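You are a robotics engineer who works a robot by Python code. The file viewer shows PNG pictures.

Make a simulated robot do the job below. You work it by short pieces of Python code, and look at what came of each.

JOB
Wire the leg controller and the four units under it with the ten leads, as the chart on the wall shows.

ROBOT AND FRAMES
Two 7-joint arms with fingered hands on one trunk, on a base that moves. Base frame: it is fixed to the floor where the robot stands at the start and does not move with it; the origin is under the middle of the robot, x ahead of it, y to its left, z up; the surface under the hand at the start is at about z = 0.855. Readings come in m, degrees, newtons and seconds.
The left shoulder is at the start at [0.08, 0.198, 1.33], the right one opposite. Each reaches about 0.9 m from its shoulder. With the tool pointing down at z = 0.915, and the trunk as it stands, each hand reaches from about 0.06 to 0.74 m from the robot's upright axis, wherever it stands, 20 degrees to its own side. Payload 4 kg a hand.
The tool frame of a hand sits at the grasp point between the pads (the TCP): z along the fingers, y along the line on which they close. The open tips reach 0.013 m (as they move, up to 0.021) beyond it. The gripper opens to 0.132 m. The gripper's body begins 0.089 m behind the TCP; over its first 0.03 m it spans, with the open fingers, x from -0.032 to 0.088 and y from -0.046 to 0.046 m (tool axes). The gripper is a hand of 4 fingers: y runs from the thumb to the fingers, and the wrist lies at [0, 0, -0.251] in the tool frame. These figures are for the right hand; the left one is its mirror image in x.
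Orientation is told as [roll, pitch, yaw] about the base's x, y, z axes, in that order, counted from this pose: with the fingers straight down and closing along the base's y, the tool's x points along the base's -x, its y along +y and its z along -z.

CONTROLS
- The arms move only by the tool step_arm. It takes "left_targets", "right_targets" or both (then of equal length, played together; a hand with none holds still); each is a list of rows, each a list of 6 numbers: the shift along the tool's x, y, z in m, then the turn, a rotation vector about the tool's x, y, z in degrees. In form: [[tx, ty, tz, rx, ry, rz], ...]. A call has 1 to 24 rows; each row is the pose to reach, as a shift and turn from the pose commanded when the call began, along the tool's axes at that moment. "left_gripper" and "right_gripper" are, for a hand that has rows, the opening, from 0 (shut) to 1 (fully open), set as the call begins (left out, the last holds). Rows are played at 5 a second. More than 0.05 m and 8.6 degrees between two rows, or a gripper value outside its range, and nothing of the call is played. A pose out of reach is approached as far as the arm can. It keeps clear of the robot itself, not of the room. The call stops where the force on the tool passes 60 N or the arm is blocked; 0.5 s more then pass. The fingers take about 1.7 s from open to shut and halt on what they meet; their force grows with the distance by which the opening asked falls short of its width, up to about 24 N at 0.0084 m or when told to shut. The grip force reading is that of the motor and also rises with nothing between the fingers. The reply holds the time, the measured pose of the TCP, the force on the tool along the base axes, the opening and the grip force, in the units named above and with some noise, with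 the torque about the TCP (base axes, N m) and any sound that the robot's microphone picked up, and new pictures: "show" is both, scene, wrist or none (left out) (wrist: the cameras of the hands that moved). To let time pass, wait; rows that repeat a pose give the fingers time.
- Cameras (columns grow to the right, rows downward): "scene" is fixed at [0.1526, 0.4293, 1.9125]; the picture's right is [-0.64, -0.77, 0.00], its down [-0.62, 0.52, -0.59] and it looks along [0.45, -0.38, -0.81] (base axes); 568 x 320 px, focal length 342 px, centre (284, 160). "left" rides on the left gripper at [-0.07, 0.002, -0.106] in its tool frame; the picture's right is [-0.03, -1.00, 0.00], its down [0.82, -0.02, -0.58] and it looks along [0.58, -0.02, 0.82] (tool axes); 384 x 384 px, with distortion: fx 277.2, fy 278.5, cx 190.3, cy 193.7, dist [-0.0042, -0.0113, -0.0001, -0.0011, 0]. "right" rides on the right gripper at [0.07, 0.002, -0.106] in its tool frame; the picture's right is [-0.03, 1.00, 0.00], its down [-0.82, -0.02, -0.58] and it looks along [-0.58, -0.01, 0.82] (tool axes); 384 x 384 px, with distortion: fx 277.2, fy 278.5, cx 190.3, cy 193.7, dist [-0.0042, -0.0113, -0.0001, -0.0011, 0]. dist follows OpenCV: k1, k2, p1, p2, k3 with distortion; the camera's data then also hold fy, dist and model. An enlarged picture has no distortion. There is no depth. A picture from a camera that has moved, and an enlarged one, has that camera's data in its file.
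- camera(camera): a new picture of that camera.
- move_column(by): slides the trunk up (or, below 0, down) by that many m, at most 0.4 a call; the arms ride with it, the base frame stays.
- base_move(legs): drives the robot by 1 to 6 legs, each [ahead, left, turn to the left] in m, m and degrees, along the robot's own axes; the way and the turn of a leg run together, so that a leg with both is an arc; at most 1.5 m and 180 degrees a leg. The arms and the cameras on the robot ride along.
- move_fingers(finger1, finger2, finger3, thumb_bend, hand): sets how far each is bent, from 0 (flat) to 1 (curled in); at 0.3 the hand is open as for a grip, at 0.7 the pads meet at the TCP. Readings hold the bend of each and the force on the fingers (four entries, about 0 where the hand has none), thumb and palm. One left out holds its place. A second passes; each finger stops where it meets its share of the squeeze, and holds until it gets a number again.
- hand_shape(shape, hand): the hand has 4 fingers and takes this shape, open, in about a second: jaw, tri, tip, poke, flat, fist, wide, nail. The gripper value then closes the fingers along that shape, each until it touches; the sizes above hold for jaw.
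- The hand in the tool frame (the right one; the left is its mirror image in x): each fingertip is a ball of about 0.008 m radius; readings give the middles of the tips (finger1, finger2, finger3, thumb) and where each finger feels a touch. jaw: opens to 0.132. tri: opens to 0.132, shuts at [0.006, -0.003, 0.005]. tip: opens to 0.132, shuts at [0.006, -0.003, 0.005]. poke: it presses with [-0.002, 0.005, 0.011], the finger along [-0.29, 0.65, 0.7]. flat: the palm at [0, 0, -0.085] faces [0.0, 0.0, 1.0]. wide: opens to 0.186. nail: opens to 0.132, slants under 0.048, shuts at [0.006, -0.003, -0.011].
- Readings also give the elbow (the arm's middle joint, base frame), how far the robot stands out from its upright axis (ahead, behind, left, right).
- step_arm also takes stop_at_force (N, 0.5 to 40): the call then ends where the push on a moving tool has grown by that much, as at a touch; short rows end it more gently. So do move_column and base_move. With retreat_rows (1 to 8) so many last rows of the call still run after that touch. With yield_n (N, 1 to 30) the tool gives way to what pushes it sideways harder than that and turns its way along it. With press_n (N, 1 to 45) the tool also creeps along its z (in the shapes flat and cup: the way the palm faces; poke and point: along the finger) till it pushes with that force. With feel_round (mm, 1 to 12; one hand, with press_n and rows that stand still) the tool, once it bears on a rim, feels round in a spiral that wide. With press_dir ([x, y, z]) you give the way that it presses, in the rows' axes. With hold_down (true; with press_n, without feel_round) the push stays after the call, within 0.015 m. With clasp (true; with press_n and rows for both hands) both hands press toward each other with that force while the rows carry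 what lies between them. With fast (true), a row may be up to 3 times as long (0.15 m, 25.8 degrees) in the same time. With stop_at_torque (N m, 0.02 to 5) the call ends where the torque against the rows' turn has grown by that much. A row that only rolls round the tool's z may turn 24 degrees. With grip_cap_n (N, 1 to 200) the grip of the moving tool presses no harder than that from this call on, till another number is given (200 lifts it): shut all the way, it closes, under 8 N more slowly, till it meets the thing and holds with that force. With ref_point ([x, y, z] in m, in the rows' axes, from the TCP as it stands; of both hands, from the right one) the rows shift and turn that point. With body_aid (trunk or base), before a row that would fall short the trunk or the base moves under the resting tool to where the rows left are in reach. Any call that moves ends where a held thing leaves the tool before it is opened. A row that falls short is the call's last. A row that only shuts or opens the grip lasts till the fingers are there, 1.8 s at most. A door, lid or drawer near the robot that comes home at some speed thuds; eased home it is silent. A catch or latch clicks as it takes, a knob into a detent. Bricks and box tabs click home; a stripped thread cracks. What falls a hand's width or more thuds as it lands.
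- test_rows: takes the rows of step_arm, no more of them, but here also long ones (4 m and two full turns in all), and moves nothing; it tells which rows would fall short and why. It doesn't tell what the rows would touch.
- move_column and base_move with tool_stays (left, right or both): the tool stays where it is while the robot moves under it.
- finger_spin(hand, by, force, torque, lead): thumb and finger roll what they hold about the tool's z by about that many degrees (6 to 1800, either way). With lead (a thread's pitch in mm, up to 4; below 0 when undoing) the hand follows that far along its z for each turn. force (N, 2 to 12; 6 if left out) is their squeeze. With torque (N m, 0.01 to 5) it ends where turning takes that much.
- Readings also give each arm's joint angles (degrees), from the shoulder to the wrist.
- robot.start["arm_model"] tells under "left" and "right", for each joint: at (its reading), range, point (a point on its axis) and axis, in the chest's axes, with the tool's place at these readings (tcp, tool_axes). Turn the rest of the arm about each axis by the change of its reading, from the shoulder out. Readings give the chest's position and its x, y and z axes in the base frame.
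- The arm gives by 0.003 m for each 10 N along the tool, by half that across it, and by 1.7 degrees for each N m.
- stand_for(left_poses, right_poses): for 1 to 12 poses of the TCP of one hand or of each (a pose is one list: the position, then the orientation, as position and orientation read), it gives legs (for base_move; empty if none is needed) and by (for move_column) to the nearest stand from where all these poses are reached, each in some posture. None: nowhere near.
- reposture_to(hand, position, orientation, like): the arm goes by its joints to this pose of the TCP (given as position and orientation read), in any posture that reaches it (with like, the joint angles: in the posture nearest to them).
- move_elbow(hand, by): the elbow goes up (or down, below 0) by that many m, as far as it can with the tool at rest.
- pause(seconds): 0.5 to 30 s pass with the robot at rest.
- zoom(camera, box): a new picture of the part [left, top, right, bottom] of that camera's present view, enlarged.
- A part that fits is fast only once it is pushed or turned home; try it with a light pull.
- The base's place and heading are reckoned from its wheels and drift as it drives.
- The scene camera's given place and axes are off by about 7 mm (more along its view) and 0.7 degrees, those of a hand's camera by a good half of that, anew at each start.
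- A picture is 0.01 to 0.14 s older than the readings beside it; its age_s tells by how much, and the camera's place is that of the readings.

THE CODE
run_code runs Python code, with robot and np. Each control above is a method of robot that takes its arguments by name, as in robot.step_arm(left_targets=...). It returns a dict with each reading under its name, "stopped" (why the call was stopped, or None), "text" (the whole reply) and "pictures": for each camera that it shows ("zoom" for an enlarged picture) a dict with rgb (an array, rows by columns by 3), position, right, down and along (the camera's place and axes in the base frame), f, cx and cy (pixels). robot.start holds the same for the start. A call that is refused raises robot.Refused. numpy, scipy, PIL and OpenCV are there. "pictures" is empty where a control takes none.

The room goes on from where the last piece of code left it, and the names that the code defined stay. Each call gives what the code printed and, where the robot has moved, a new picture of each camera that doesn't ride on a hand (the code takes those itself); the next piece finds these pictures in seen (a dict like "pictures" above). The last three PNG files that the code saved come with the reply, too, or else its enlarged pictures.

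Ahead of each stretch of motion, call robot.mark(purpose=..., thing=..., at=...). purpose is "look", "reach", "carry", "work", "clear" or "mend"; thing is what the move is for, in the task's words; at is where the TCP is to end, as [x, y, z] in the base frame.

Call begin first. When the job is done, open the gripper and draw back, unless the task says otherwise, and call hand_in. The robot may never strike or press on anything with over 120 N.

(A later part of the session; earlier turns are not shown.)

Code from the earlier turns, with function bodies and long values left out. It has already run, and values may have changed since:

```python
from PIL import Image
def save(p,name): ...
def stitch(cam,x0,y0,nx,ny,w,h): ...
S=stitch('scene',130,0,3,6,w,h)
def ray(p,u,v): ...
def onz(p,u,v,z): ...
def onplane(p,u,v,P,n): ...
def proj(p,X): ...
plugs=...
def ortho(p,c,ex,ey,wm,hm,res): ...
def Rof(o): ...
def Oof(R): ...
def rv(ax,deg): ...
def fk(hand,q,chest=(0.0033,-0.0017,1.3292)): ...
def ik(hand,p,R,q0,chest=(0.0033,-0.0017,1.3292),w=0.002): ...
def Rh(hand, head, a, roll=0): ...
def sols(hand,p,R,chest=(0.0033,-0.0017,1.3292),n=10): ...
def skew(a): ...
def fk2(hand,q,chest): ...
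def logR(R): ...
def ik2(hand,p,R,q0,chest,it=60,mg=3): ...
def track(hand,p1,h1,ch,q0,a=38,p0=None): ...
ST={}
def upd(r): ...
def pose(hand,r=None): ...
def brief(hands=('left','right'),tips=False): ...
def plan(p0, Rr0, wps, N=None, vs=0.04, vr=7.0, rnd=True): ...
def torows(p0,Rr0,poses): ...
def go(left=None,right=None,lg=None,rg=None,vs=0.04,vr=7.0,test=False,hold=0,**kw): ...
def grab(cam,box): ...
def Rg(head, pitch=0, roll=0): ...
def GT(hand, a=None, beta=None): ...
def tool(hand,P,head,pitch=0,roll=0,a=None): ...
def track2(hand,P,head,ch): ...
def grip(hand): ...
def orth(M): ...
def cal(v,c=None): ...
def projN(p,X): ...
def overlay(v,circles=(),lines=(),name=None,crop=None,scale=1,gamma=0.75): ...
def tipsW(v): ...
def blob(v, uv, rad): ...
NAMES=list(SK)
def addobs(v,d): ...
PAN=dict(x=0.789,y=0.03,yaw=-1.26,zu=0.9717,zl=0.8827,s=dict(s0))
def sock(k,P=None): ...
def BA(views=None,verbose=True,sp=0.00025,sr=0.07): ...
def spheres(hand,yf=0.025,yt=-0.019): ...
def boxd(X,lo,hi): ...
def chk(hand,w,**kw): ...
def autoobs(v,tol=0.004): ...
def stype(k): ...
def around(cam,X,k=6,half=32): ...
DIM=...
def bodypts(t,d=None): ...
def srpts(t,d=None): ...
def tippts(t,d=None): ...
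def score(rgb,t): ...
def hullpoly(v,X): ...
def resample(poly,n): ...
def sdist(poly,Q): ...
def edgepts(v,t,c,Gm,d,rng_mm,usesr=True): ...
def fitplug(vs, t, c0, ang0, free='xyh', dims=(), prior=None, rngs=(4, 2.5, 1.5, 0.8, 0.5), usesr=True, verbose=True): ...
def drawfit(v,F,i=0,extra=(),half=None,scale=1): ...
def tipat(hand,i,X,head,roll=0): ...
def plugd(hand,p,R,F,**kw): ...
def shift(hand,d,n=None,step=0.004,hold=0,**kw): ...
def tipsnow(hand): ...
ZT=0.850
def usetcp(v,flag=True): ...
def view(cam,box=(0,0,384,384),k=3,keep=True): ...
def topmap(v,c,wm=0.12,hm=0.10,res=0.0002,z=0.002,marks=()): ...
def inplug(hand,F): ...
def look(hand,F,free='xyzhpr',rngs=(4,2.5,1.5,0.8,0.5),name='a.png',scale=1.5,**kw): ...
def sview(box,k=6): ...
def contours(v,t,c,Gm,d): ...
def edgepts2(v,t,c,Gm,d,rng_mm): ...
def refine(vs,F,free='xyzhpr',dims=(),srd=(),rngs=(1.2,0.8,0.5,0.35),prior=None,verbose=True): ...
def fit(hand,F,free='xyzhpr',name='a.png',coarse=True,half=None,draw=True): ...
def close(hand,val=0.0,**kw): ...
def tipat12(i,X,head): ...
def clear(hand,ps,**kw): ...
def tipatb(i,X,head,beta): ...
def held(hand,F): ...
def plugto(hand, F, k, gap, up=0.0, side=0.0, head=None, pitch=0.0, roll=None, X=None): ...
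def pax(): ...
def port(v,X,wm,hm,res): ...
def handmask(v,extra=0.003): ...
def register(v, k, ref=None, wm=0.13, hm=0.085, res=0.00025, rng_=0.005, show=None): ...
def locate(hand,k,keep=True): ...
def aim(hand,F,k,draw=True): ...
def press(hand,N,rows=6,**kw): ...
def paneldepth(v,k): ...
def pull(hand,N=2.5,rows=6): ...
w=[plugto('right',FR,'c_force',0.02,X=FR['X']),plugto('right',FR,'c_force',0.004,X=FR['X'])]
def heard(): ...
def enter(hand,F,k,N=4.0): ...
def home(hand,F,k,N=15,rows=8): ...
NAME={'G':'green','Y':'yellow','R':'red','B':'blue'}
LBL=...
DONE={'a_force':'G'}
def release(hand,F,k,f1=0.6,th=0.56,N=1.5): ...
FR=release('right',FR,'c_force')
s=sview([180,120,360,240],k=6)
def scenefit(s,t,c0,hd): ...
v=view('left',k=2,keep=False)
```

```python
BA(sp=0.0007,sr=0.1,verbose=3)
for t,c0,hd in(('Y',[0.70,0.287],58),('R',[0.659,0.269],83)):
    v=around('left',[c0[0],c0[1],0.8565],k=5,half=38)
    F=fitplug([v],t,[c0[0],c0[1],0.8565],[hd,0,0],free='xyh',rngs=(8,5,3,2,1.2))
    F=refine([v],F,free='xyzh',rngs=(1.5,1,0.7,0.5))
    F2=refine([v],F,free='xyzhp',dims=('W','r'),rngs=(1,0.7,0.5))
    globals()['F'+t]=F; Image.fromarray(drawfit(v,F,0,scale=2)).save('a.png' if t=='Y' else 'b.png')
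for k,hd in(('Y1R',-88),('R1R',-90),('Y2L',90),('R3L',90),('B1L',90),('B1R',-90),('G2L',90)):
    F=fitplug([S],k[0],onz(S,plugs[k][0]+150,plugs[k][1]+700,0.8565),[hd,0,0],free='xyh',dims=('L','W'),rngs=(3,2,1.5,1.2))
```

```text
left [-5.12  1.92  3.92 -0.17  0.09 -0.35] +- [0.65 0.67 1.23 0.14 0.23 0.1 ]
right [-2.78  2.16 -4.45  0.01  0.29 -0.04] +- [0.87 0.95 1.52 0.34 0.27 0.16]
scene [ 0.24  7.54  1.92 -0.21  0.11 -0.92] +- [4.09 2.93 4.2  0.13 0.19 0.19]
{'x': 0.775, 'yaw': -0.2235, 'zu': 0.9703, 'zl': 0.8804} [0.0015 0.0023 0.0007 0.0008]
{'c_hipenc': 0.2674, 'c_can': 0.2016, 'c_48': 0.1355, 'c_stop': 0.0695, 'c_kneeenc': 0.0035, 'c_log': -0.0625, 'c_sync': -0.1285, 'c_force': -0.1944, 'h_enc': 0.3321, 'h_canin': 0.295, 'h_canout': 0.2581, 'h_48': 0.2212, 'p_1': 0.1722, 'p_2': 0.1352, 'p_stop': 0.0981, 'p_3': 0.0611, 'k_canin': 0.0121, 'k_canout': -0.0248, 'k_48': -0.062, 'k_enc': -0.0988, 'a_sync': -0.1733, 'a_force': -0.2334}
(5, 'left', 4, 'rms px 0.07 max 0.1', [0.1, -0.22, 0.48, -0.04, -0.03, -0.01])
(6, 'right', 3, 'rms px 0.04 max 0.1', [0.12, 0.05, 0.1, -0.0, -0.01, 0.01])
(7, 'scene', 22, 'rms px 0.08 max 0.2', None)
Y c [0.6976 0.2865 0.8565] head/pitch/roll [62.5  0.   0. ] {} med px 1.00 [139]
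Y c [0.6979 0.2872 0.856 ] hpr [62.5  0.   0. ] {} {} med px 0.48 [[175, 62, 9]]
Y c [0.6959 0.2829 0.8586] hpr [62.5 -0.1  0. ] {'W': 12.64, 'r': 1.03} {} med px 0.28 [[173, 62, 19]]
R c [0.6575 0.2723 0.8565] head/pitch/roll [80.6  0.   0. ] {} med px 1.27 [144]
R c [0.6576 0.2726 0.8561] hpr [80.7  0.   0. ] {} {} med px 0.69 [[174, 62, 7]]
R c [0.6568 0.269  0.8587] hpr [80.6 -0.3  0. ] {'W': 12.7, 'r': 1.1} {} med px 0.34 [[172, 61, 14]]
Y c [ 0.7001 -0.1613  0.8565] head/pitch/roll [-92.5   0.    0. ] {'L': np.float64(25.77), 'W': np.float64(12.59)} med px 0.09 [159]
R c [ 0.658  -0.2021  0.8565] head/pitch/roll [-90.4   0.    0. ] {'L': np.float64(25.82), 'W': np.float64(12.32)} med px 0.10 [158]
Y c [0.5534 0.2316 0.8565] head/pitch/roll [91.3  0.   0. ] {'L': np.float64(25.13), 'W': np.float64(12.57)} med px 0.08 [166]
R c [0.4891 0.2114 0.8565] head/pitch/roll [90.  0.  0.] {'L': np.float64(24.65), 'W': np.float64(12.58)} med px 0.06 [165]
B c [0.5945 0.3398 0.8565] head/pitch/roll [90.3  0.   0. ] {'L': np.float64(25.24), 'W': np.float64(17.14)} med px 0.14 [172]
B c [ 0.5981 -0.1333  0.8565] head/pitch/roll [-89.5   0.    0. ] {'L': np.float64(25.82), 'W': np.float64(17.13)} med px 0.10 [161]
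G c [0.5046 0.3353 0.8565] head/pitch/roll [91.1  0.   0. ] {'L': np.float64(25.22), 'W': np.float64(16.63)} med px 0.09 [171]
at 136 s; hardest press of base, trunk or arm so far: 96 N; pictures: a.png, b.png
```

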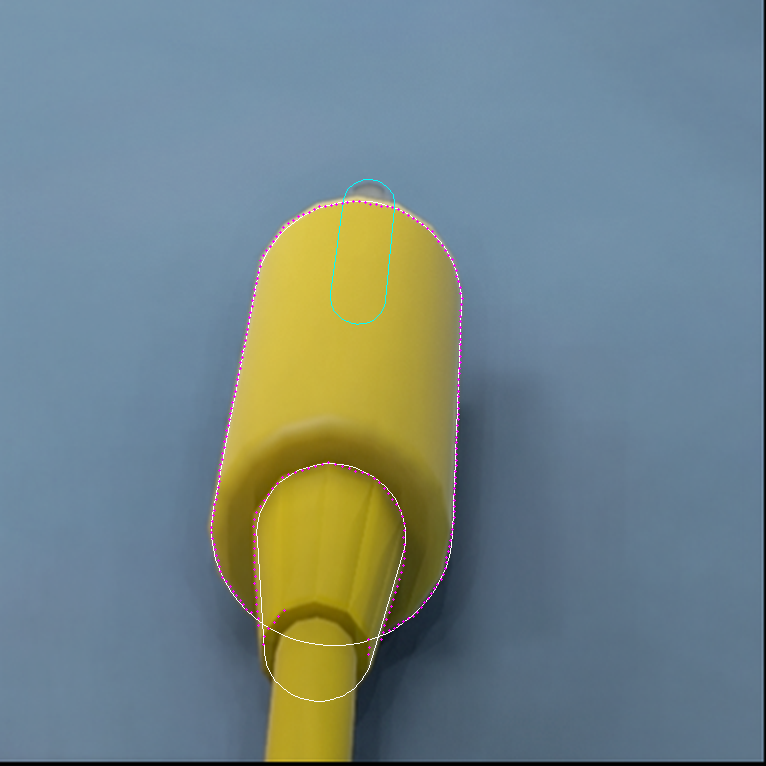

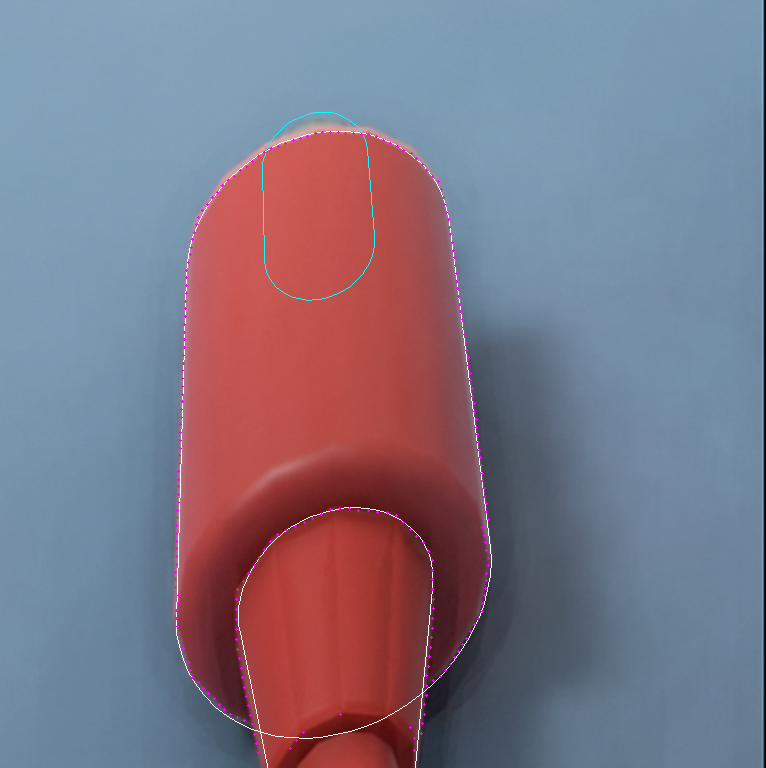

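```python
for t in'RY': DIM[t].update(W=0.0129,H=0.0129,r=0.0011)
GH={'left':0.0038,'right':0.0046}; AX=-0.0082
def gpose(hand,F,up=0.0,back=0.0):
    hd=F['ang'][0]; P=F['c']+Rg(hd)@[AX-back,0,0]+[0,0,GH[hand]+up]; return tool(hand,P,hd)
def settle(hand,F,tol=0.0007):
    # measure at the grasp pose and trim
    for i in range(2):
        F=fit(hand,F,free='xyzh'); P,hd,_,_=grip(hand); want=F['c']+Rg(F['ang'][0])@[AX,0,0]+[0,0,GH[hand]]
        e=(want-P)@Rg(hd); dh=F['ang'][0]-hd; ff=ST[hand+'_finger forces']; print('  trim mm',(e*1000).round(1),'deg %.1f'%dh,'ff',ff)
        if abs(e[0])<0.0012 and abs(e[1])<0.0015 and abs(e[2])<tol and abs(dh)<3.5 and max(ff)<1.5: break
        if i==0: go(**{hand:[gpose(hand,F)]},vs=0.005,vr=4,hold=1)
    return F
def shut(hand,F,rows=6):
    upd(robot.step_arm(**{hand+'_targets':[[0,0,0,0,0,0]]*rows,hand+'_gripper':0.0})); brief((hand,),tips=True); print(ST.get(hand+'_touch'))
    return fit(hand,F)
FL=refine([around('left',FY['c'],k=5,half=38)],FY,free='xyzh')
P,hd,_,_=grip('right')
wl=[gpose('left',FL,up=0.015,back=0.008),gpose('left',FL,up=0.0012)]
wr=[tool('right',P+[-0.03,0,0.03],0),tool('right',[0.70,-0.18,1.01],-15)]
chk('left',wl); chk('right',wr); go(left=wl,right=wr,test=True)
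robot.mark(purpose='reach',thing='left plug of the first yellow lead',at=wl[-1][0].tolist())
go(left=wl,right=wr,lg=0.2,rg=0.32,vs=0.02,hold=2); brief(tips=True)
FL=settle('left',FL)
```

```text
Y c [0.6967 0.2846 0.8576] hpr [62.4  0.   0. ] {} {} med px 0.44 [[174, 62, 21]]
left clearance mm {'table': (4.6, 'f1_0')}
right clearance mm {'panel': (7.7, 'f3_0')}
4 rows: every row is in reach
left fingertips at the last pose, as now bent (base frame): [[0.717, 0.265, 0.862], [0.728, 0.285, 0.89], [0.679, 0.311, 0.89], [0.668, 0.29, 0.862]]
right fingertips at the last pose, as now bent (base frame): [[0.707, -0.155, 1.01], [0.681, -0.193, 1.07], [0.709, -0.169, 1.052], [0.693, -0.204, 1.011]]
t 138.1 stopped: None
  left [0.6966 0.2846 0.8803] [-0.1, 49.9, -117.8] F [0.0, 0.0, -0.3] open 0.027 grip 0.2 ff [0.0, 0.0, 0.0, 0.0, 0.1, 0.1] q [-11.  -8.  58.  43. -20. -95.  15.]
    tips [[-0.0179, 0.0209, 0.005], [0.0178, 0.0211, 0.0046], [0.0177, -0.0212, 0.0045], [-0.0191, -0.0209, 0.0049]] [0.62, 0.62, 0.62, 0.62]
  right [ 0.7086 -0.1803  1.0266] [0.3, -49.9, -15.4] F [0.5, -0.4, 0.9] open 0.0416 grip 0.0 ff [0.0, 0.0, 0.1, 0.0, 0.1, 0.1] q [-11. -24.  67.  80.   7. -92. -40.]
    tips [[0.0179, 0.0261, 0.0056], [-0.0186, 0.027, 0.0047], [-0.0184, -0.0267, 0.005], [0.018, -0.0298, 0.006]] [0.59, 0.58, 0.58, 0.56]
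   ["left joints allow a turn about the tool's z of: [190.0, -150.0]", "right joints allow a turn about the tool's z of: [210.0, -130.0]", 'hardest press of base, trunk or arm so far: 96 N', 'stops so far: 1']
Y c [0.6967 0.2855 0.8572] hpr [62.5  0.   0. ] {} {} med px 0.35 [[173, 60, 22]]
  pinch in plug mm [-8.6 -0.3  6.1] plug-in-hand hpr [ 0.2  0.1 -0.1] tips [[-8.6, -21.2, 6.1], [-9.3, 20.6, 5.3]]
  trim mm [ 0.4  0.3 -2.3] deg 0.2 ff [0.0, 0.0, 0.0, 0.0, 0.1, 0.1]
Y c [0.696  0.2864 0.8561] hpr [62.5  0.   0. ] {} {} med px 0.36 [[173, 59, 21]]
  pinch in plug mm [-8.2 -0.1  4.1] plug-in-hand hpr [-0.3  0.1 -0.1] tips [[-8.0, -21.0, 4.1], [-9.1, 20.8, 3.4]]
  trim mm [-0.   0.1 -0.3] deg -0.3 ff [0.0, 0.0, 0.0, 0.0, 1.4, 0.0]
at 139 s; hardest press of base, trunk or arm so far: 96 N; pictures: scene, a.png
```

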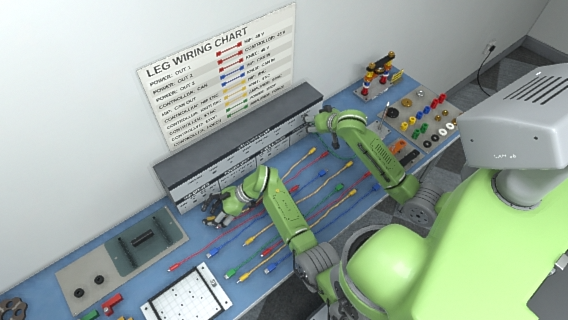

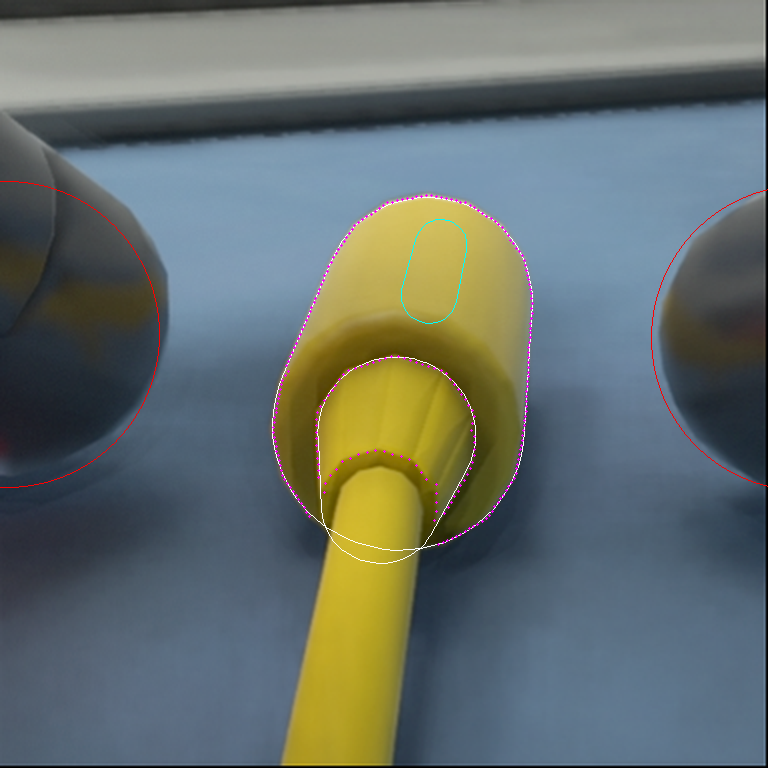

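```python
p,R=pose('left'); print(ST.get('left_touch')); tt=ST['left_touch'][3]; print(p+R@tt if tt else None)
v=view('left',(150,60,384,240),k=3,keep=False); overlay(v,name='a.png',scale=1.5)
```

```text
[None, None, None, [-0.0253, -0.03, -0.0023]]
[0.6609 0.2836 0.8594]
at 139 s; hardest press of base, trunk or arm so far: 96 N; pictures: a.png
```

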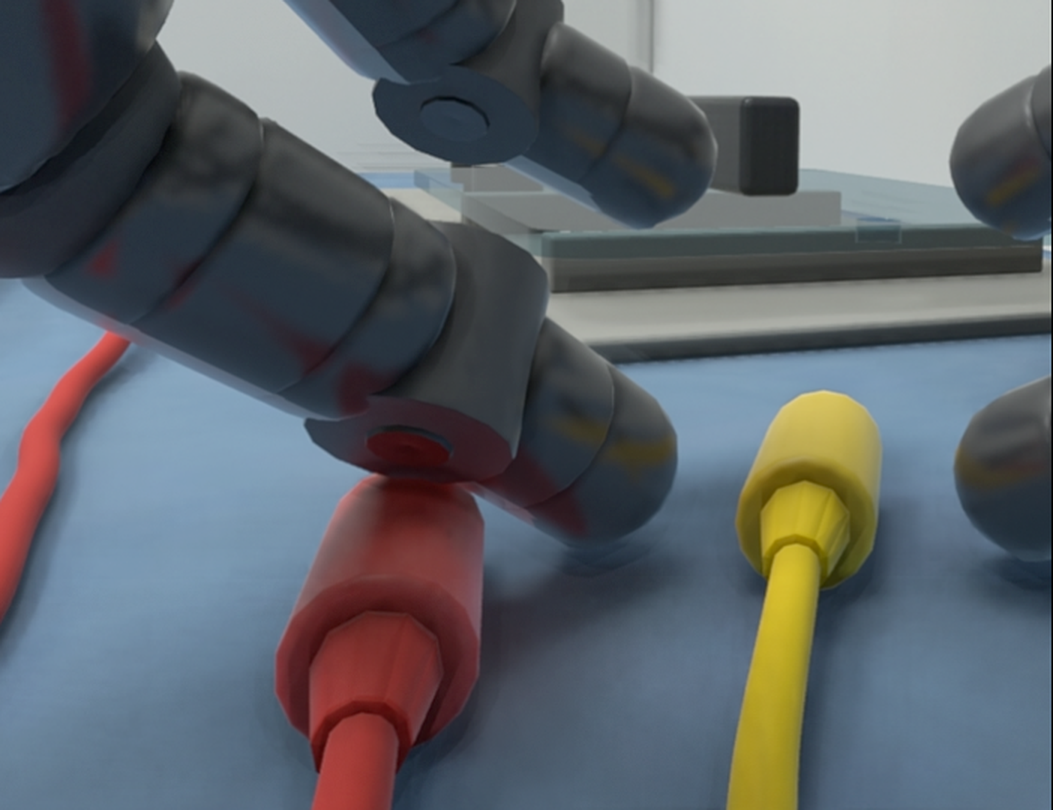

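```python
shift('left',[0,0,0.002],n=1)
p,R=pose('left'); dn=np.r_[R.T@[0,0,-0.002],0,0,0].tolist()
upd(robot.step_arm(left_targets=[[0]*6,[0]*6,dn,dn,dn],left_gripper=0.125)); brief(('left',),tips=True); print(ST.get('left_touch'))
FL=fit('left',FL,free='xyzh')
```

```text
t 141.3 stopped: None
  left [0.6963 0.285  0.877 ] [-0.3, 49.8, -117.3] F [-0.5, 0.5, -0.4] open 0.0163 grip 0.2 ff [0.1, 0.0, 0.0, 0.0, 0.0, 0.1] q [-11.  -7.  57.  43. -20. -95.  16.]
    tips [[-0.0175, 0.0171, 0.0046], [0.0174, 0.0153, 0.0046], [0.0179, -0.0162, 0.0054], [-0.0191, -0.0163, 0.005]] [0.65, 0.65, 0.65, 0.65]
   ["left joints allow a turn about the tool's z of: [190.0, -150.0]", 'hardest press of base, trunk or arm so far: 96 N', 'stops so far: 1']
[None, None, None, [-0.0253, -0.03, -0.0023]]
Y c [0.6959 0.2859 0.856 ] hpr [62.5  0.   0. ] {} {} med px 0.51 [[174, 59, 21]]
  pinch in plug mm [-8.4 -0.8  4. ] plug-in-hand hpr [-0.5  0.2 -0.2] tips [[-8.3, -17.9, 4.6], [-9.3, 15.5, 3.2]]
at 141 s; hardest press of base, trunk or arm so far: 96 N; pictures: scene, a.png
```

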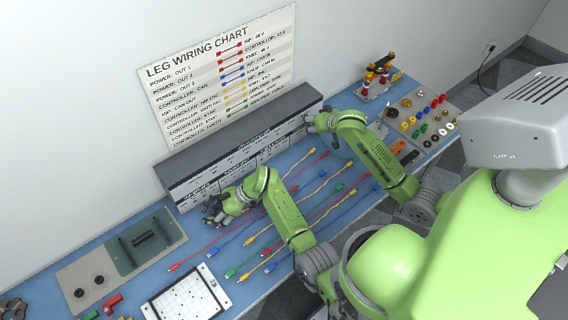

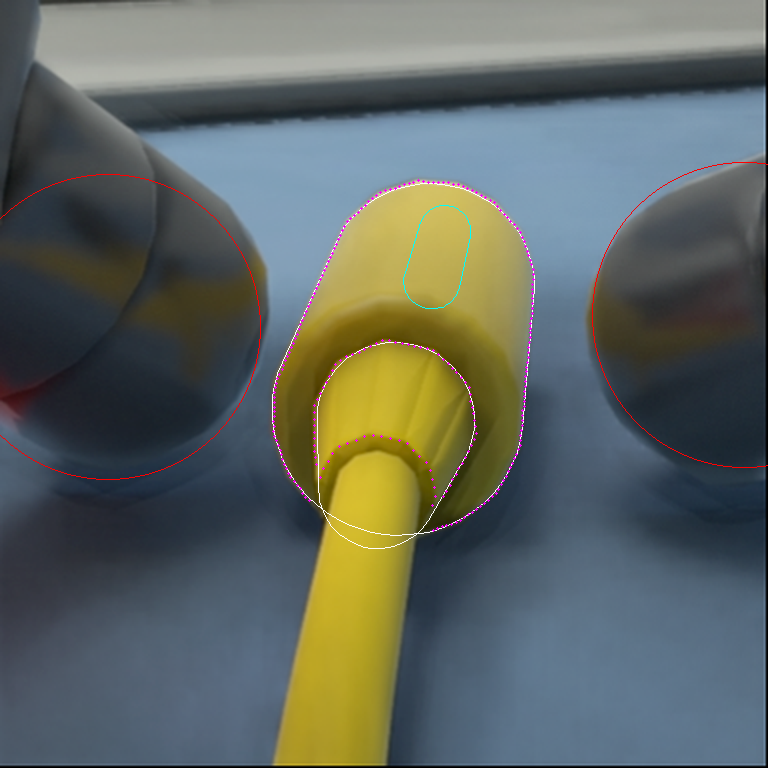

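```python
FL=shut('left',FL,rows=8)
```

```text
t 143.6 stopped: None
  left [0.6962 0.285  0.8773] [-0.3, 49.8, -117.3] F [-0.2, 0.8, 0.1] open 0.0039 grip 16.7 ff [13.6, 0.1, 0.0, 0.0, 13.1, 0.0] q [-11.  -7.  57.  43. -20. -95.  16.]
    tips [[-0.0175, 0.0108, 0.0049], [0.0173, 0.005, 0.0035], [0.0175, -0.0046, 0.0042], [-0.0185, -0.0099, 0.0046]] [0.68, 0.71, 0.71, 0.68]
   ["left joints allow a turn about the tool's z of: [190.0, -150.0]", 'hardest press of base, trunk or arm so far: 96 N', 'stops so far: 1']
[[-0.0201, 0.0066, 0.0061], None, None, [-0.0199, -0.0058, 0.0055]]
Y c [0.6968 0.2848 0.8562] hpr [62.2  0.3  0. ] {} {} med px 0.36 [[120, 59, 19]]
  pinch in plug mm [-7.9  0.6  4.1] plug-in-hand hpr [-0.8  0.5 -0.2] tips [[-7.5, -10.2, 4.6], [-8.6, 10.4, 4.1]]
at 144 s; hardest press of base, trunk or arm so far: 96 N; pictures: scene, a.png
```

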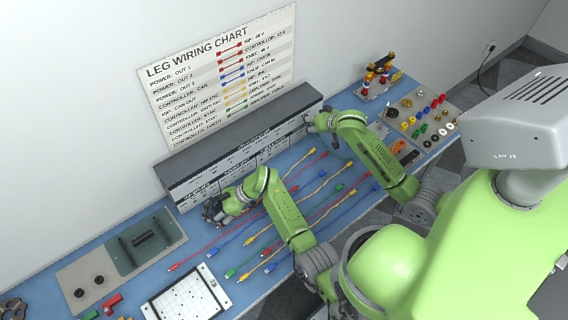

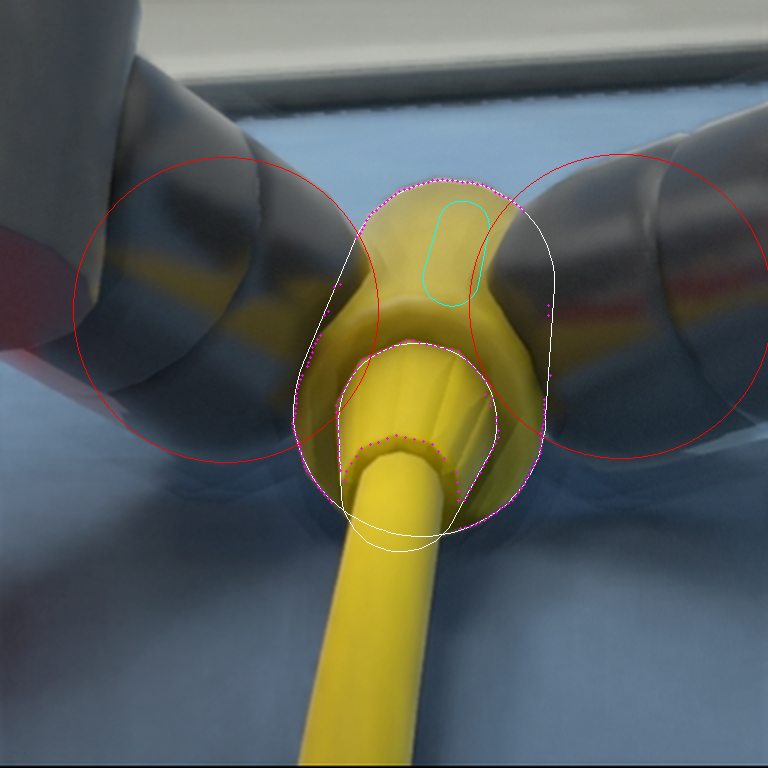

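```python
FR=fitplug([S],'Y',[0.7001,-0.1613,0.8565],[-92.5,0,0],free='xyh',rngs=(3,2,1.2)); FR['c']=np.array([0.7005,-0.1615,0.8565])
s=sview([290,130,340,170],k=6); FR=fitplug([s],'Y',FR['c'],FR['ang'],free='xyh',rngs=(8,5,3,2,1.2))
P,hd,_,_=grip('left')
wl=[tool('left',P+[0,-0.005,0.03],58),tool('left',[0.70,0.23,0.91],15)]
wr=[tool('right',[0.70,-0.15,0.95],-55),gpose('right',FR,up=0.02,back=0.012)]
chk('left',wl); chk('right',wr); go(left=wl,right=wr,test=True)
```

```text
Y c [ 0.7001 -0.1614  0.8565] head/pitch/roll [-92.5   0.    0. ] {} med px 0.20 [160]
Y c [ 0.6991 -0.1713  0.8565] head/pitch/roll [-84.1   0.    0. ] {} med px 0.16 [97]
left clearance mm {'table': (7.1, 'f1_0')}
right clearance mm {'panel': (19.3, 'f1_1'), 'table': (23.1, 'f1_0')}
10 rows: every row is in reach
left fingertips at the last pose, as now bent (base frame): [[0.703, 0.219, 0.91], [0.722, 0.23, 0.938], [0.72, 0.24, 0.938], [0.697, 0.239, 0.909]]
right fingertips at the last pose, as now bent (base frame): [[0.725, -0.15, 0.882], [0.727, -0.173, 0.909], [0.67, -0.179, 0.909], [0.667, -0.156, 0.882]]
at 144 s; hardest press of base, trunk or arm so far: 96 N; pictures: scene, 709_zoom.png
```

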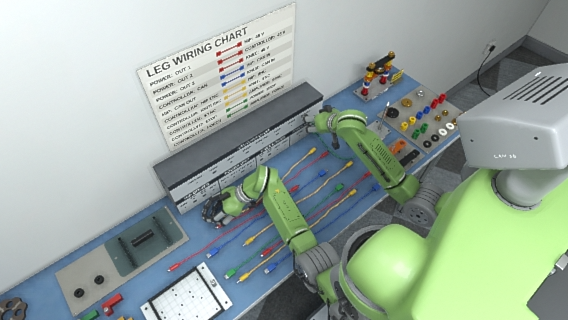

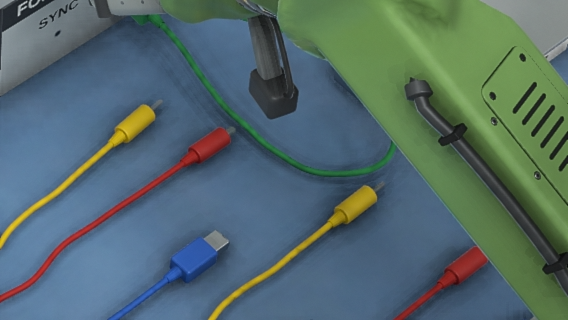

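```python
robot.mark(purpose='reach',thing='right plug of the first yellow lead',at=gpose('right',FR)[0].tolist())
upd(robot.move_fingers(finger3=0.3,finger2=1.0,hand='left'))
go(left=wl,right=wr,rg=0.17,vs=0.03,hold=1); brief(tips=True)
FL=fit('left',held('left',FL),coarse=False,name='b.png')
FR=fit('right',FR,free='xyzh')
```

```text
STOPPED stopped in row 11 (left hand): the held thing left the tool; the commanded pose is now the measured one
t 147.5 stopped: stopped in row 11 (left hand): the held thing left the tool; the commanded pose is now the measured one
  left [0.7076 0.2324 0.9273] [-0.3, 50.3, -165.0] F [-0.5, 1.0, 0.1] open 0.0 grip 0.1 ff [0.1, 0.0, 0.1, 0.1, 0.1, 0.1] q [ -3. -34.  70.  67.   1. -65. -51.]
    tips [[-0.0177, 0.0061, 0.0029], [0.0183, -0.0209, -0.022], [0.0176, -0.0718, 0.0056], [-0.0194, -0.0045, 0.0023]] [0.72, 0.89, 0.31, 0.69]
  right [ 0.6959 -0.1612  0.9   ] [-0.6, -50.9, -83.5] F [0.0, 0.0, 0.3] open 0.0233 grip 0.1 ff [0.0, 0.1, 0.0, 0.0, 0.0, 0.0] q [ -25.   28.   35.   23.   -3. -128.   61.]
    tips [[0.018, 0.0188, 0.0047], [-0.0187, 0.0196, 0.0057], [-0.0179, -0.0191, 0.0045], [0.0179, -0.0191, 0.0048]] [0.63, 0.64, 0.63, 0.63]
   ["left joints allow a turn about the tool's z of: [120.0, -220.0]", "right joints allow a turn about the tool's z of: [110.0, -230.0]", 'heard: thud', 'hardest press of base, trunk or arm so far: 96 N', 'stops so far: 1', 'stopped in row 11 (left hand): the held thing left the tool; the commanded pose is now the measured one']
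Traceback (most recent call last):
  File "code48", line 5, in fit
    F=refine([v],F,free=free,rngs=(1.5,1.0,0.7,0.5,0.35)); F['v']=v
  File "code46", line 60, in refine
    s=least_squares(lambda dp:res(p0+dp),0*p0,loss='cauchy',f_scale=max(0.7,rg_*vs[0].get('k',3)*0.5),jac=lambda dp:np.array([(res(p0+dp+0.02*e)-res(p0+dp-0.02*e))/0.04 for e in np.eye(len(p0))]).T,max_nfev=15)
  File "code46", line 60, in <lambda>
    s=least_squares(lambda dp:res(p0+dp),0*p0,loss='cauchy',f_scale=max(0.7,rg_*vs[0].get('k',3)*0.5),jac=lambda dp:np.array([(res(p0+dp+0.02*e)-res(p0+dp-0.02*e))/0.04 for e in np.eye(len(p0))]).T,max_nfev=15)
                              ~~~^^^^^^^
  File "code46", line 58, in res
    return np.concatenate(o)
           ~~~~~~~~~~~~~~^^^
ValueError: need at least one array to concatenate
at 147 s; hardest press of base, trunk or arm so far: 96 N; pictures: scene, 714_zoom.png, 715_zoom.png
```

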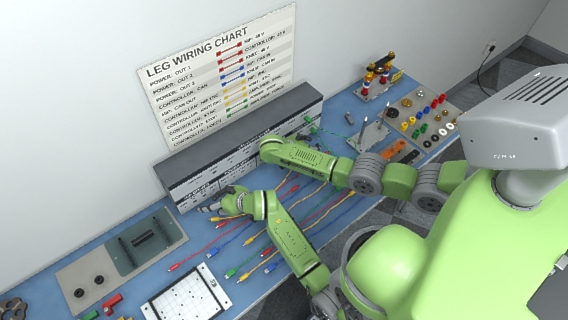

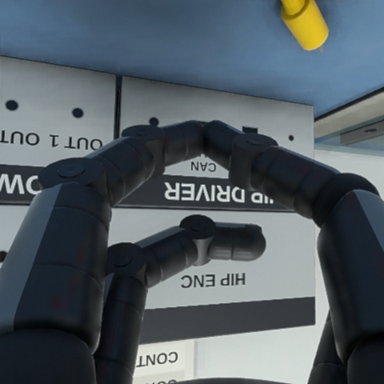

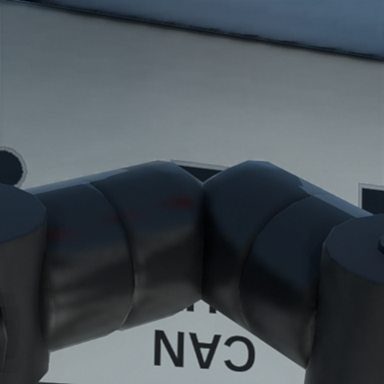

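```python
FR=fit('right',FR,free='xyzh',draw=False)
robot.mark(purpose='reach',thing='right plug of the first yellow lead',at=gpose('right',FR)[0].tolist())
go(right=[gpose('right',FR,up=0.006),gpose('right',FR,up=0.0005)],rg=0.15,vs=0.012,hold=2); brief(('right',))
FR=settle('right',FR); print(ST.get('right_touch'))
```

```text
Y c [ 0.699  -0.1821  0.8568] hpr [-85.7   0.    0. ] {} {} med px 0.29 [[173, 58, 20]]
  pinch in plug mm [-28.6  -1.9  26.1] plug-in-hand hpr [-1.7 -0.9  0.4] tips [[-29.4, 16.9, 26.1], [-28.1, -21.0, 26.4]]
t 148.9 stopped: None
  right [ 0.7002 -0.1824  0.8776] [0.0, -49.8, -85.3] F [-0.3, 0.4, 1.0] open 0.0181 grip 0.2 ff [0.1, 0.0, 0.0, 0.0, 0.1, 0.0] q [ -22.   29.   32.   22.   -5. -123.   59.]
   ["right joints allow a turn about the tool's z of: [110.0, -230.0]", 'hardest press of base, trunk or arm so far: 96 N', 'stops so far: 1']
Y c [ 0.699  -0.1839  0.8556] hpr [-85.5   0.    0. ] {} {} med px 0.36 [[173, 55, 22]]
  pinch in plug mm [-9.2  1.3  5.1] plug-in-hand hpr [-0.2  0.2  0. ] tips [[-9.0, 18.9, 4.6], [-8.9, -17.1, 4.3]]
  trim mm [ 1.  -1.3 -0.5] deg -0.2 ff [0.1, 0.0, 0.0, 0.0, 0.1, 0.0]
[[0.0184, 0.0074, 0.0037], None, None, [0.0177, -0.0085, 0.0059]]
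at 149 s; hardest press of base, trunk or arm so far: 96 N; pictures: scene, a.png
```

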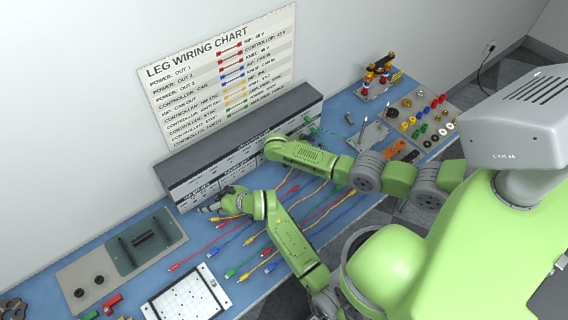

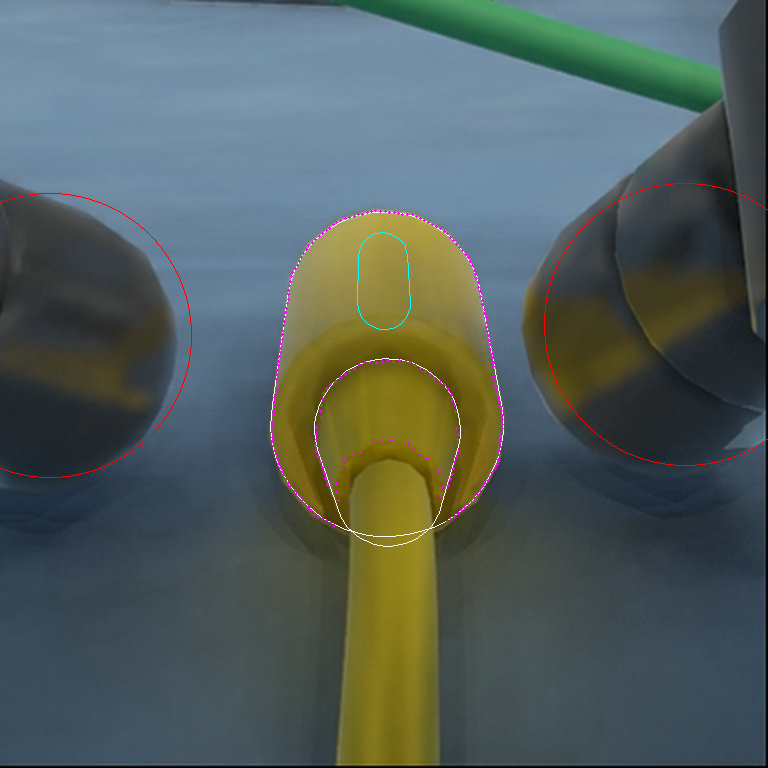

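```python
def upd(r):
    for k in [k for k in ST if k.endswith(('_touch','mean force'))]: ST.pop(k)
    ST.update({k:v for k,v in r.items() if k!='pictures'}); return r
def down(hand,N,rows=4,d=(0,0,0),**kw):
    p,R=pose(hand); return upd(robot.step_arm(**{hand+'_targets':[np.r_[R.T@np.array(d),0,0,0].tolist()]*rows},press_n=N,press_dir=(R.T@[0,0,-1.]).tolist(),**kw))
down('right',2.0,rows=4,d=Rg(FR['ang'][0])@[0.0012,-0.0013,0]); brief(('right',),tips=True); print(ST.get('right_touch'))
FR=fit('right',FR,free='xyzh',draw=False)
upd(robot.step_arm(right_targets=[[0]*6]*7,right_gripper=0.0,grip_cap_n=6)); brief(('right',),tips=True); print(ST.get('right_touch'))
FR=fit('right',FR)
```

```text
t 149.9 stopped: None
  right [ 0.6984 -0.1826  0.8774] [-0.1, -49.9, -85.4] F [0.9, -1.1, 3.1] open 0.0181 grip 0.1 ff [1.8, 0.1, 0.0, 0.0, 0.9, 0.1] q [ -22.   29.   32.   23.   -5. -123.   59.]
    tips [[0.0179, 0.0161, 0.0054], [-0.0176, 0.0176, 0.0063], [-0.0173, -0.0181, 0.0065], [0.0184, -0.0184, 0.0057]] [0.64, 0.64, 0.64, 0.65]
   ["right joints allow a turn about the tool's z of: [110.0, -230.0]", 'hardest press of base, trunk or arm so far: 96 N', 'stops so far: 1']
[[0.0231, 0.0157, 0.0156], None, None, [0.0232, -0.0193, 0.0152]]
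Y c [ 0.6978 -0.1826  0.8561] hpr [-85.7   0.    0. ] {} {} med px 0.34 [[174, 57, 20]]
  pinch in plug mm [-7.7  0.6  4.3] plug-in-hand hpr [-0.2  0.1  0.1] tips [[-7.4, 16.7, 4.1], [-7.4, -17.8, 3.6]]
t 151.5 stopped: None
  right [ 0.6986 -0.1824  0.8776] [0.3, -49.9, -85.7] F [1.0, 0.1, 3.8] open 0.0016 grip 6.1 ff [8.6, 0.0, 0.0, 0.0, 7.2, 0.0] q [ -22.   29.   32.   23.   -5. -123.   59.]
    tips [[0.0179, 0.0141, 0.0065], [-0.0183, 0.0064, 0.0039], [-0.0176, -0.005, 0.005], [0.0175, -0.0087, 0.0063]] [0.66, 0.71, 0.71, 0.7]
   ["right joints allow a turn about the tool's z of: [110.0, -230.0]", 'hardest press of base, trunk or arm so far: 96 N', 'stops so far: 1']
[[0.0201, 0.0084, 0.0078], None, None, [0.0186, -0.0037, 0.0069]]
Y c [ 0.7015 -0.1818  0.8561] hpr [-85.2   0.    0. ] {} {} med px 0.48 [[129, 53, 21]]
  pinch in plug mm [-7.4 -2.8  4.5] plug-in-hand hpr [ 0.3  0.1 -0.2] tips [[-6.2, 11.2, 3.6], [-6.2, -11.6, 4.0]]
at 152 s; hardest press of base, trunk or arm so far: 96 N; pictures: scene, a.png
```

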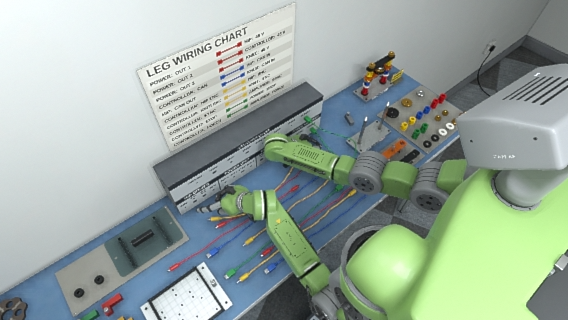

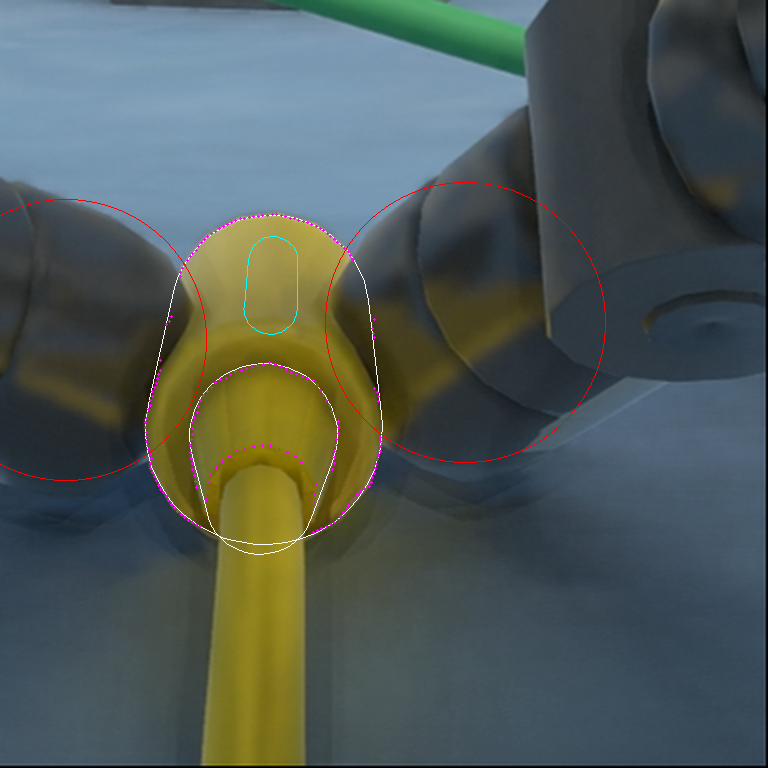

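```python
robot.mark(purpose='carry',thing='right plug of the first yellow lead',at=(pose('right')[0]+[0,0,0.004]).tolist())
shift('right',[0,0,0.004],n=2); brief(('right',),tips=True); print(ST.get('right_touch'))
FR=fit('right',held('right',FR),coarse=False,draw=False)
for i in range(2):
    upd(robot.pause(seconds=1.0)); print(ST['clock'],ST['right_finger forces'],ST['right_fingertips'][0],ST['right_fingertips'][3],ST['right_contact_force'])
    FR=fit('right',held('right',FR),coarse=False)
```

```text
t 152.5 stopped: None
  right [ 0.6993 -0.1831  0.8793] [0.1, -49.9, -85.5] F [-0.1, -0.3, -0.3] open 0.0015 grip 2.8 ff [4.3, 0.0, 0.0, 0.0, 4.4, 0.0] q [ -22.   28.   33.   23.   -5. -124.   59.]
    tips [[0.0179, 0.0141, 0.0065], [-0.0173, 0.0065, 0.0053], [-0.0178, -0.006, 0.0039], [0.018, -0.0106, 0.0056]] [0.66, 0.71, 0.71, 0.7]
   ["right joints allow a turn about the tool's z of: [110.0, -230.0]", 'hardest press of base, trunk or arm so far: 96 N', 'stops so far: 1']
[[0.0202, 0.008, 0.0075], None, None, [0.0196, -0.004, 0.0068]]
Y c [ 0.7021 -0.1831  0.8573] hpr [-84.9   0.2  -0.1] {} {} med px 0.39 [[136, 53, 20]]
  pinch in plug mm [-8.  -2.7  5. ] plug-in-hand hpr [ 0.6  0.3 -0.2] tips [[-6.7, 11.4, 4.2], [-7.7, -13.3, 4.6]]
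153.5 [4.4, 0.0, 0.0, 0.0, 4.3, 0.1] [0.0179, 0.0141, 0.0065] [0.018, -0.0106, 0.0056] [-0.4, 0.4, 0.6]
Y c [ 0.7023 -0.1829  0.8574] hpr [-84.9   0.   -0.2] {} {} med px 0.45 [[133, 55, 19]]
  pinch in plug mm [-7.8 -2.7  5. ] plug-in-hand hpr [ 0.6  0.1 -0.2] tips [[-6.4, 11.4, 4.1], [-7.4, -13.3, 4.5]]
154.5 [4.5, 0.0, 0.0, 0.0, 4.3, 0.1] [0.0179, 0.0141, 0.0065] [0.018, -0.0106, 0.0056] [0.1, 0.4, 0.9]
Y c [ 0.7023 -0.1829  0.8573] hpr [-84.9   0.1  -0.2] {} {} med px 0.45 [[134, 57, 19]]
  pinch in plug mm [-7.8 -2.7  5. ] plug-in-hand hpr [ 0.6  0.2 -0.2] tips [[-6.4, 11.4, 4.1], [-7.4, -13.3, 4.6]]
at 154 s; hardest press of base, trunk or arm so far: 96 N; pictures: scene, a.png
```

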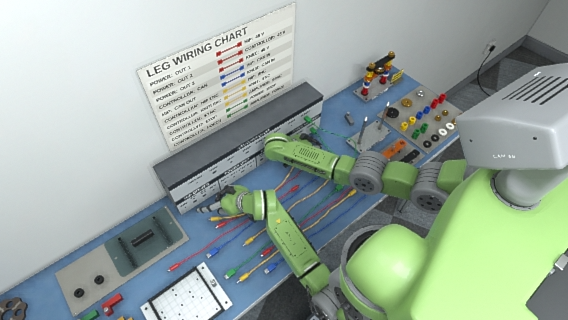

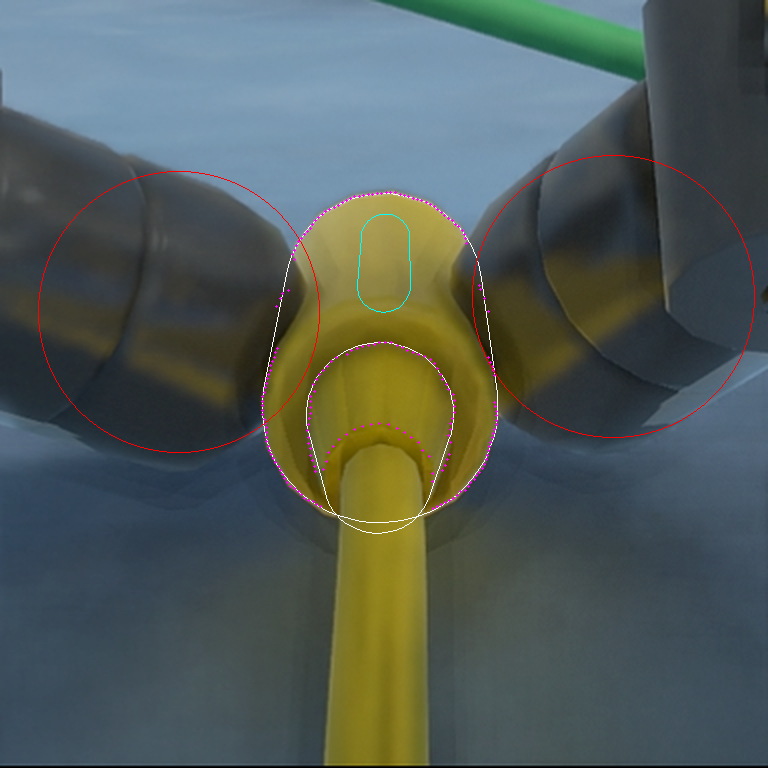

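```python
import inspect, types
names=[k for k,v in list(globals().items()) if isinstance(v,types.FunctionType)]
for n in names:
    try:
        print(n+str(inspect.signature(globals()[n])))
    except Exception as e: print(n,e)
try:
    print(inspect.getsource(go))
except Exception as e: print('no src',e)
print([k for k in FR.keys()])
```

```text
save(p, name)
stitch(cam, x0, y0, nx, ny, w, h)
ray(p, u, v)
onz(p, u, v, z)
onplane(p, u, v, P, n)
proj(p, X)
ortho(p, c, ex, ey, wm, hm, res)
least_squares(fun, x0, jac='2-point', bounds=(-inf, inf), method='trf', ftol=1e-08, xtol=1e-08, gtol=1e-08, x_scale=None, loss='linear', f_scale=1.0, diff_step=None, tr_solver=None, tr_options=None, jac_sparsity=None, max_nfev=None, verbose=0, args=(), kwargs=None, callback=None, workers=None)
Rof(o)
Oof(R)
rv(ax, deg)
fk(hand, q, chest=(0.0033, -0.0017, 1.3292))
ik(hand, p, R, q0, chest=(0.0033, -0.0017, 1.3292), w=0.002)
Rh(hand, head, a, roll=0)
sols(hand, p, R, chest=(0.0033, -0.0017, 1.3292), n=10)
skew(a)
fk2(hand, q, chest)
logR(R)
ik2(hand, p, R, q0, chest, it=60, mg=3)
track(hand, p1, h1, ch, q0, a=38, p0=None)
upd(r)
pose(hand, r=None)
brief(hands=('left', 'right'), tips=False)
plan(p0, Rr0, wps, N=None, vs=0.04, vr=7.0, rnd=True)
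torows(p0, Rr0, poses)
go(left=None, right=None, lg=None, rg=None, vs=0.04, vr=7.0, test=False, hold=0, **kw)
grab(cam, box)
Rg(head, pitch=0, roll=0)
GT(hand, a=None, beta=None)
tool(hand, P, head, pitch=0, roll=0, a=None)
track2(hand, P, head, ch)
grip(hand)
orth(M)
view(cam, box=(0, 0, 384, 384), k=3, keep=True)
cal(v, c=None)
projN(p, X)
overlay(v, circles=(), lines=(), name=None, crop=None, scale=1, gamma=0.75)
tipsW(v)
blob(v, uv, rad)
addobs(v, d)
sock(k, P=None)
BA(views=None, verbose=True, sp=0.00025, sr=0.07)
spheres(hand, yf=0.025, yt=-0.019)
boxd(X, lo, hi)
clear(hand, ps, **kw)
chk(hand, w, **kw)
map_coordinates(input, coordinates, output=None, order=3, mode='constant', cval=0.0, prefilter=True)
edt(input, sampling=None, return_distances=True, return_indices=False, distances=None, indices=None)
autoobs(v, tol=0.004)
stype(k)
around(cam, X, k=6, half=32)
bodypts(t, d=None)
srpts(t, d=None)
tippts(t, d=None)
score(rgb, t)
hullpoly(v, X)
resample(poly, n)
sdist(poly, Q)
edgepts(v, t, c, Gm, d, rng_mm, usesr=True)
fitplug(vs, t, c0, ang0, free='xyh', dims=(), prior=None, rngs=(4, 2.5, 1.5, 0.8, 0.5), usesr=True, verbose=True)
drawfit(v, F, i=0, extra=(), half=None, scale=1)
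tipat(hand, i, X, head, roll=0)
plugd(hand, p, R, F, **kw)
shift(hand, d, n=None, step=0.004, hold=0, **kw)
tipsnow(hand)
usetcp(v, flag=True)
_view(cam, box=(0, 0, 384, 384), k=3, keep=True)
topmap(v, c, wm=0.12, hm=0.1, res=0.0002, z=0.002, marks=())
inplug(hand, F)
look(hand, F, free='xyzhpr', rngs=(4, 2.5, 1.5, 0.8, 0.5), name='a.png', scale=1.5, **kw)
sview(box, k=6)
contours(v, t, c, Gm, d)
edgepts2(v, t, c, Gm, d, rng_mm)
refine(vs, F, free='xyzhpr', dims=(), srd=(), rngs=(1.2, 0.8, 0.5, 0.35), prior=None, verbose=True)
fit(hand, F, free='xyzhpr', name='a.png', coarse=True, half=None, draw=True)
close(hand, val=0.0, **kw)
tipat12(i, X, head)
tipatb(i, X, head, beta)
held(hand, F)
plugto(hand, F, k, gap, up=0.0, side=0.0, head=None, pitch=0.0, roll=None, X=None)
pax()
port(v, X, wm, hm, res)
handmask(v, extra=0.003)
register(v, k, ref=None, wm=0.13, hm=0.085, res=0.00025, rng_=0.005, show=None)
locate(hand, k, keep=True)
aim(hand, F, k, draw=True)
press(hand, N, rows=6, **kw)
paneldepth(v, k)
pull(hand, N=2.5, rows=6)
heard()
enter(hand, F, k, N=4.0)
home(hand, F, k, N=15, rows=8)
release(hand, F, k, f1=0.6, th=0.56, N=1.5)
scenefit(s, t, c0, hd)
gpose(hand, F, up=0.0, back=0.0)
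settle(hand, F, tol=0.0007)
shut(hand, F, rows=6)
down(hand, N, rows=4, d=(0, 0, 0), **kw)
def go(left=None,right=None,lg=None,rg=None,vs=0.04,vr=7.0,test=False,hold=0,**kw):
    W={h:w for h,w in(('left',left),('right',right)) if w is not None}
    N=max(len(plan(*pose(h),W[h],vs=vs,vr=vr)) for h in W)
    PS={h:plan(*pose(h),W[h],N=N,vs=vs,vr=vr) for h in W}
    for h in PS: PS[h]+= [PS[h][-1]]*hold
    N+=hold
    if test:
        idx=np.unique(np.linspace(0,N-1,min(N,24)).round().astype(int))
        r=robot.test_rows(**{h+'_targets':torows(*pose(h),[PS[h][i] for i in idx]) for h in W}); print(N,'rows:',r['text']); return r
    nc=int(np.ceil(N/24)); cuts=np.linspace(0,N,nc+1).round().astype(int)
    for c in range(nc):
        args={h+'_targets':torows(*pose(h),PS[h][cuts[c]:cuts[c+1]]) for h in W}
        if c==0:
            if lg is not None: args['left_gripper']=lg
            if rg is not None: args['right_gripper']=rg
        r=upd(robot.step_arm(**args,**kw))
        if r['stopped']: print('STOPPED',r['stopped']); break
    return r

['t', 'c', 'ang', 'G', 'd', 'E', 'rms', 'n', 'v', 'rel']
at 154 s; hardest press of base, trunk or arm so far: 96 N; pictures: none, as the robot has not moved
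```

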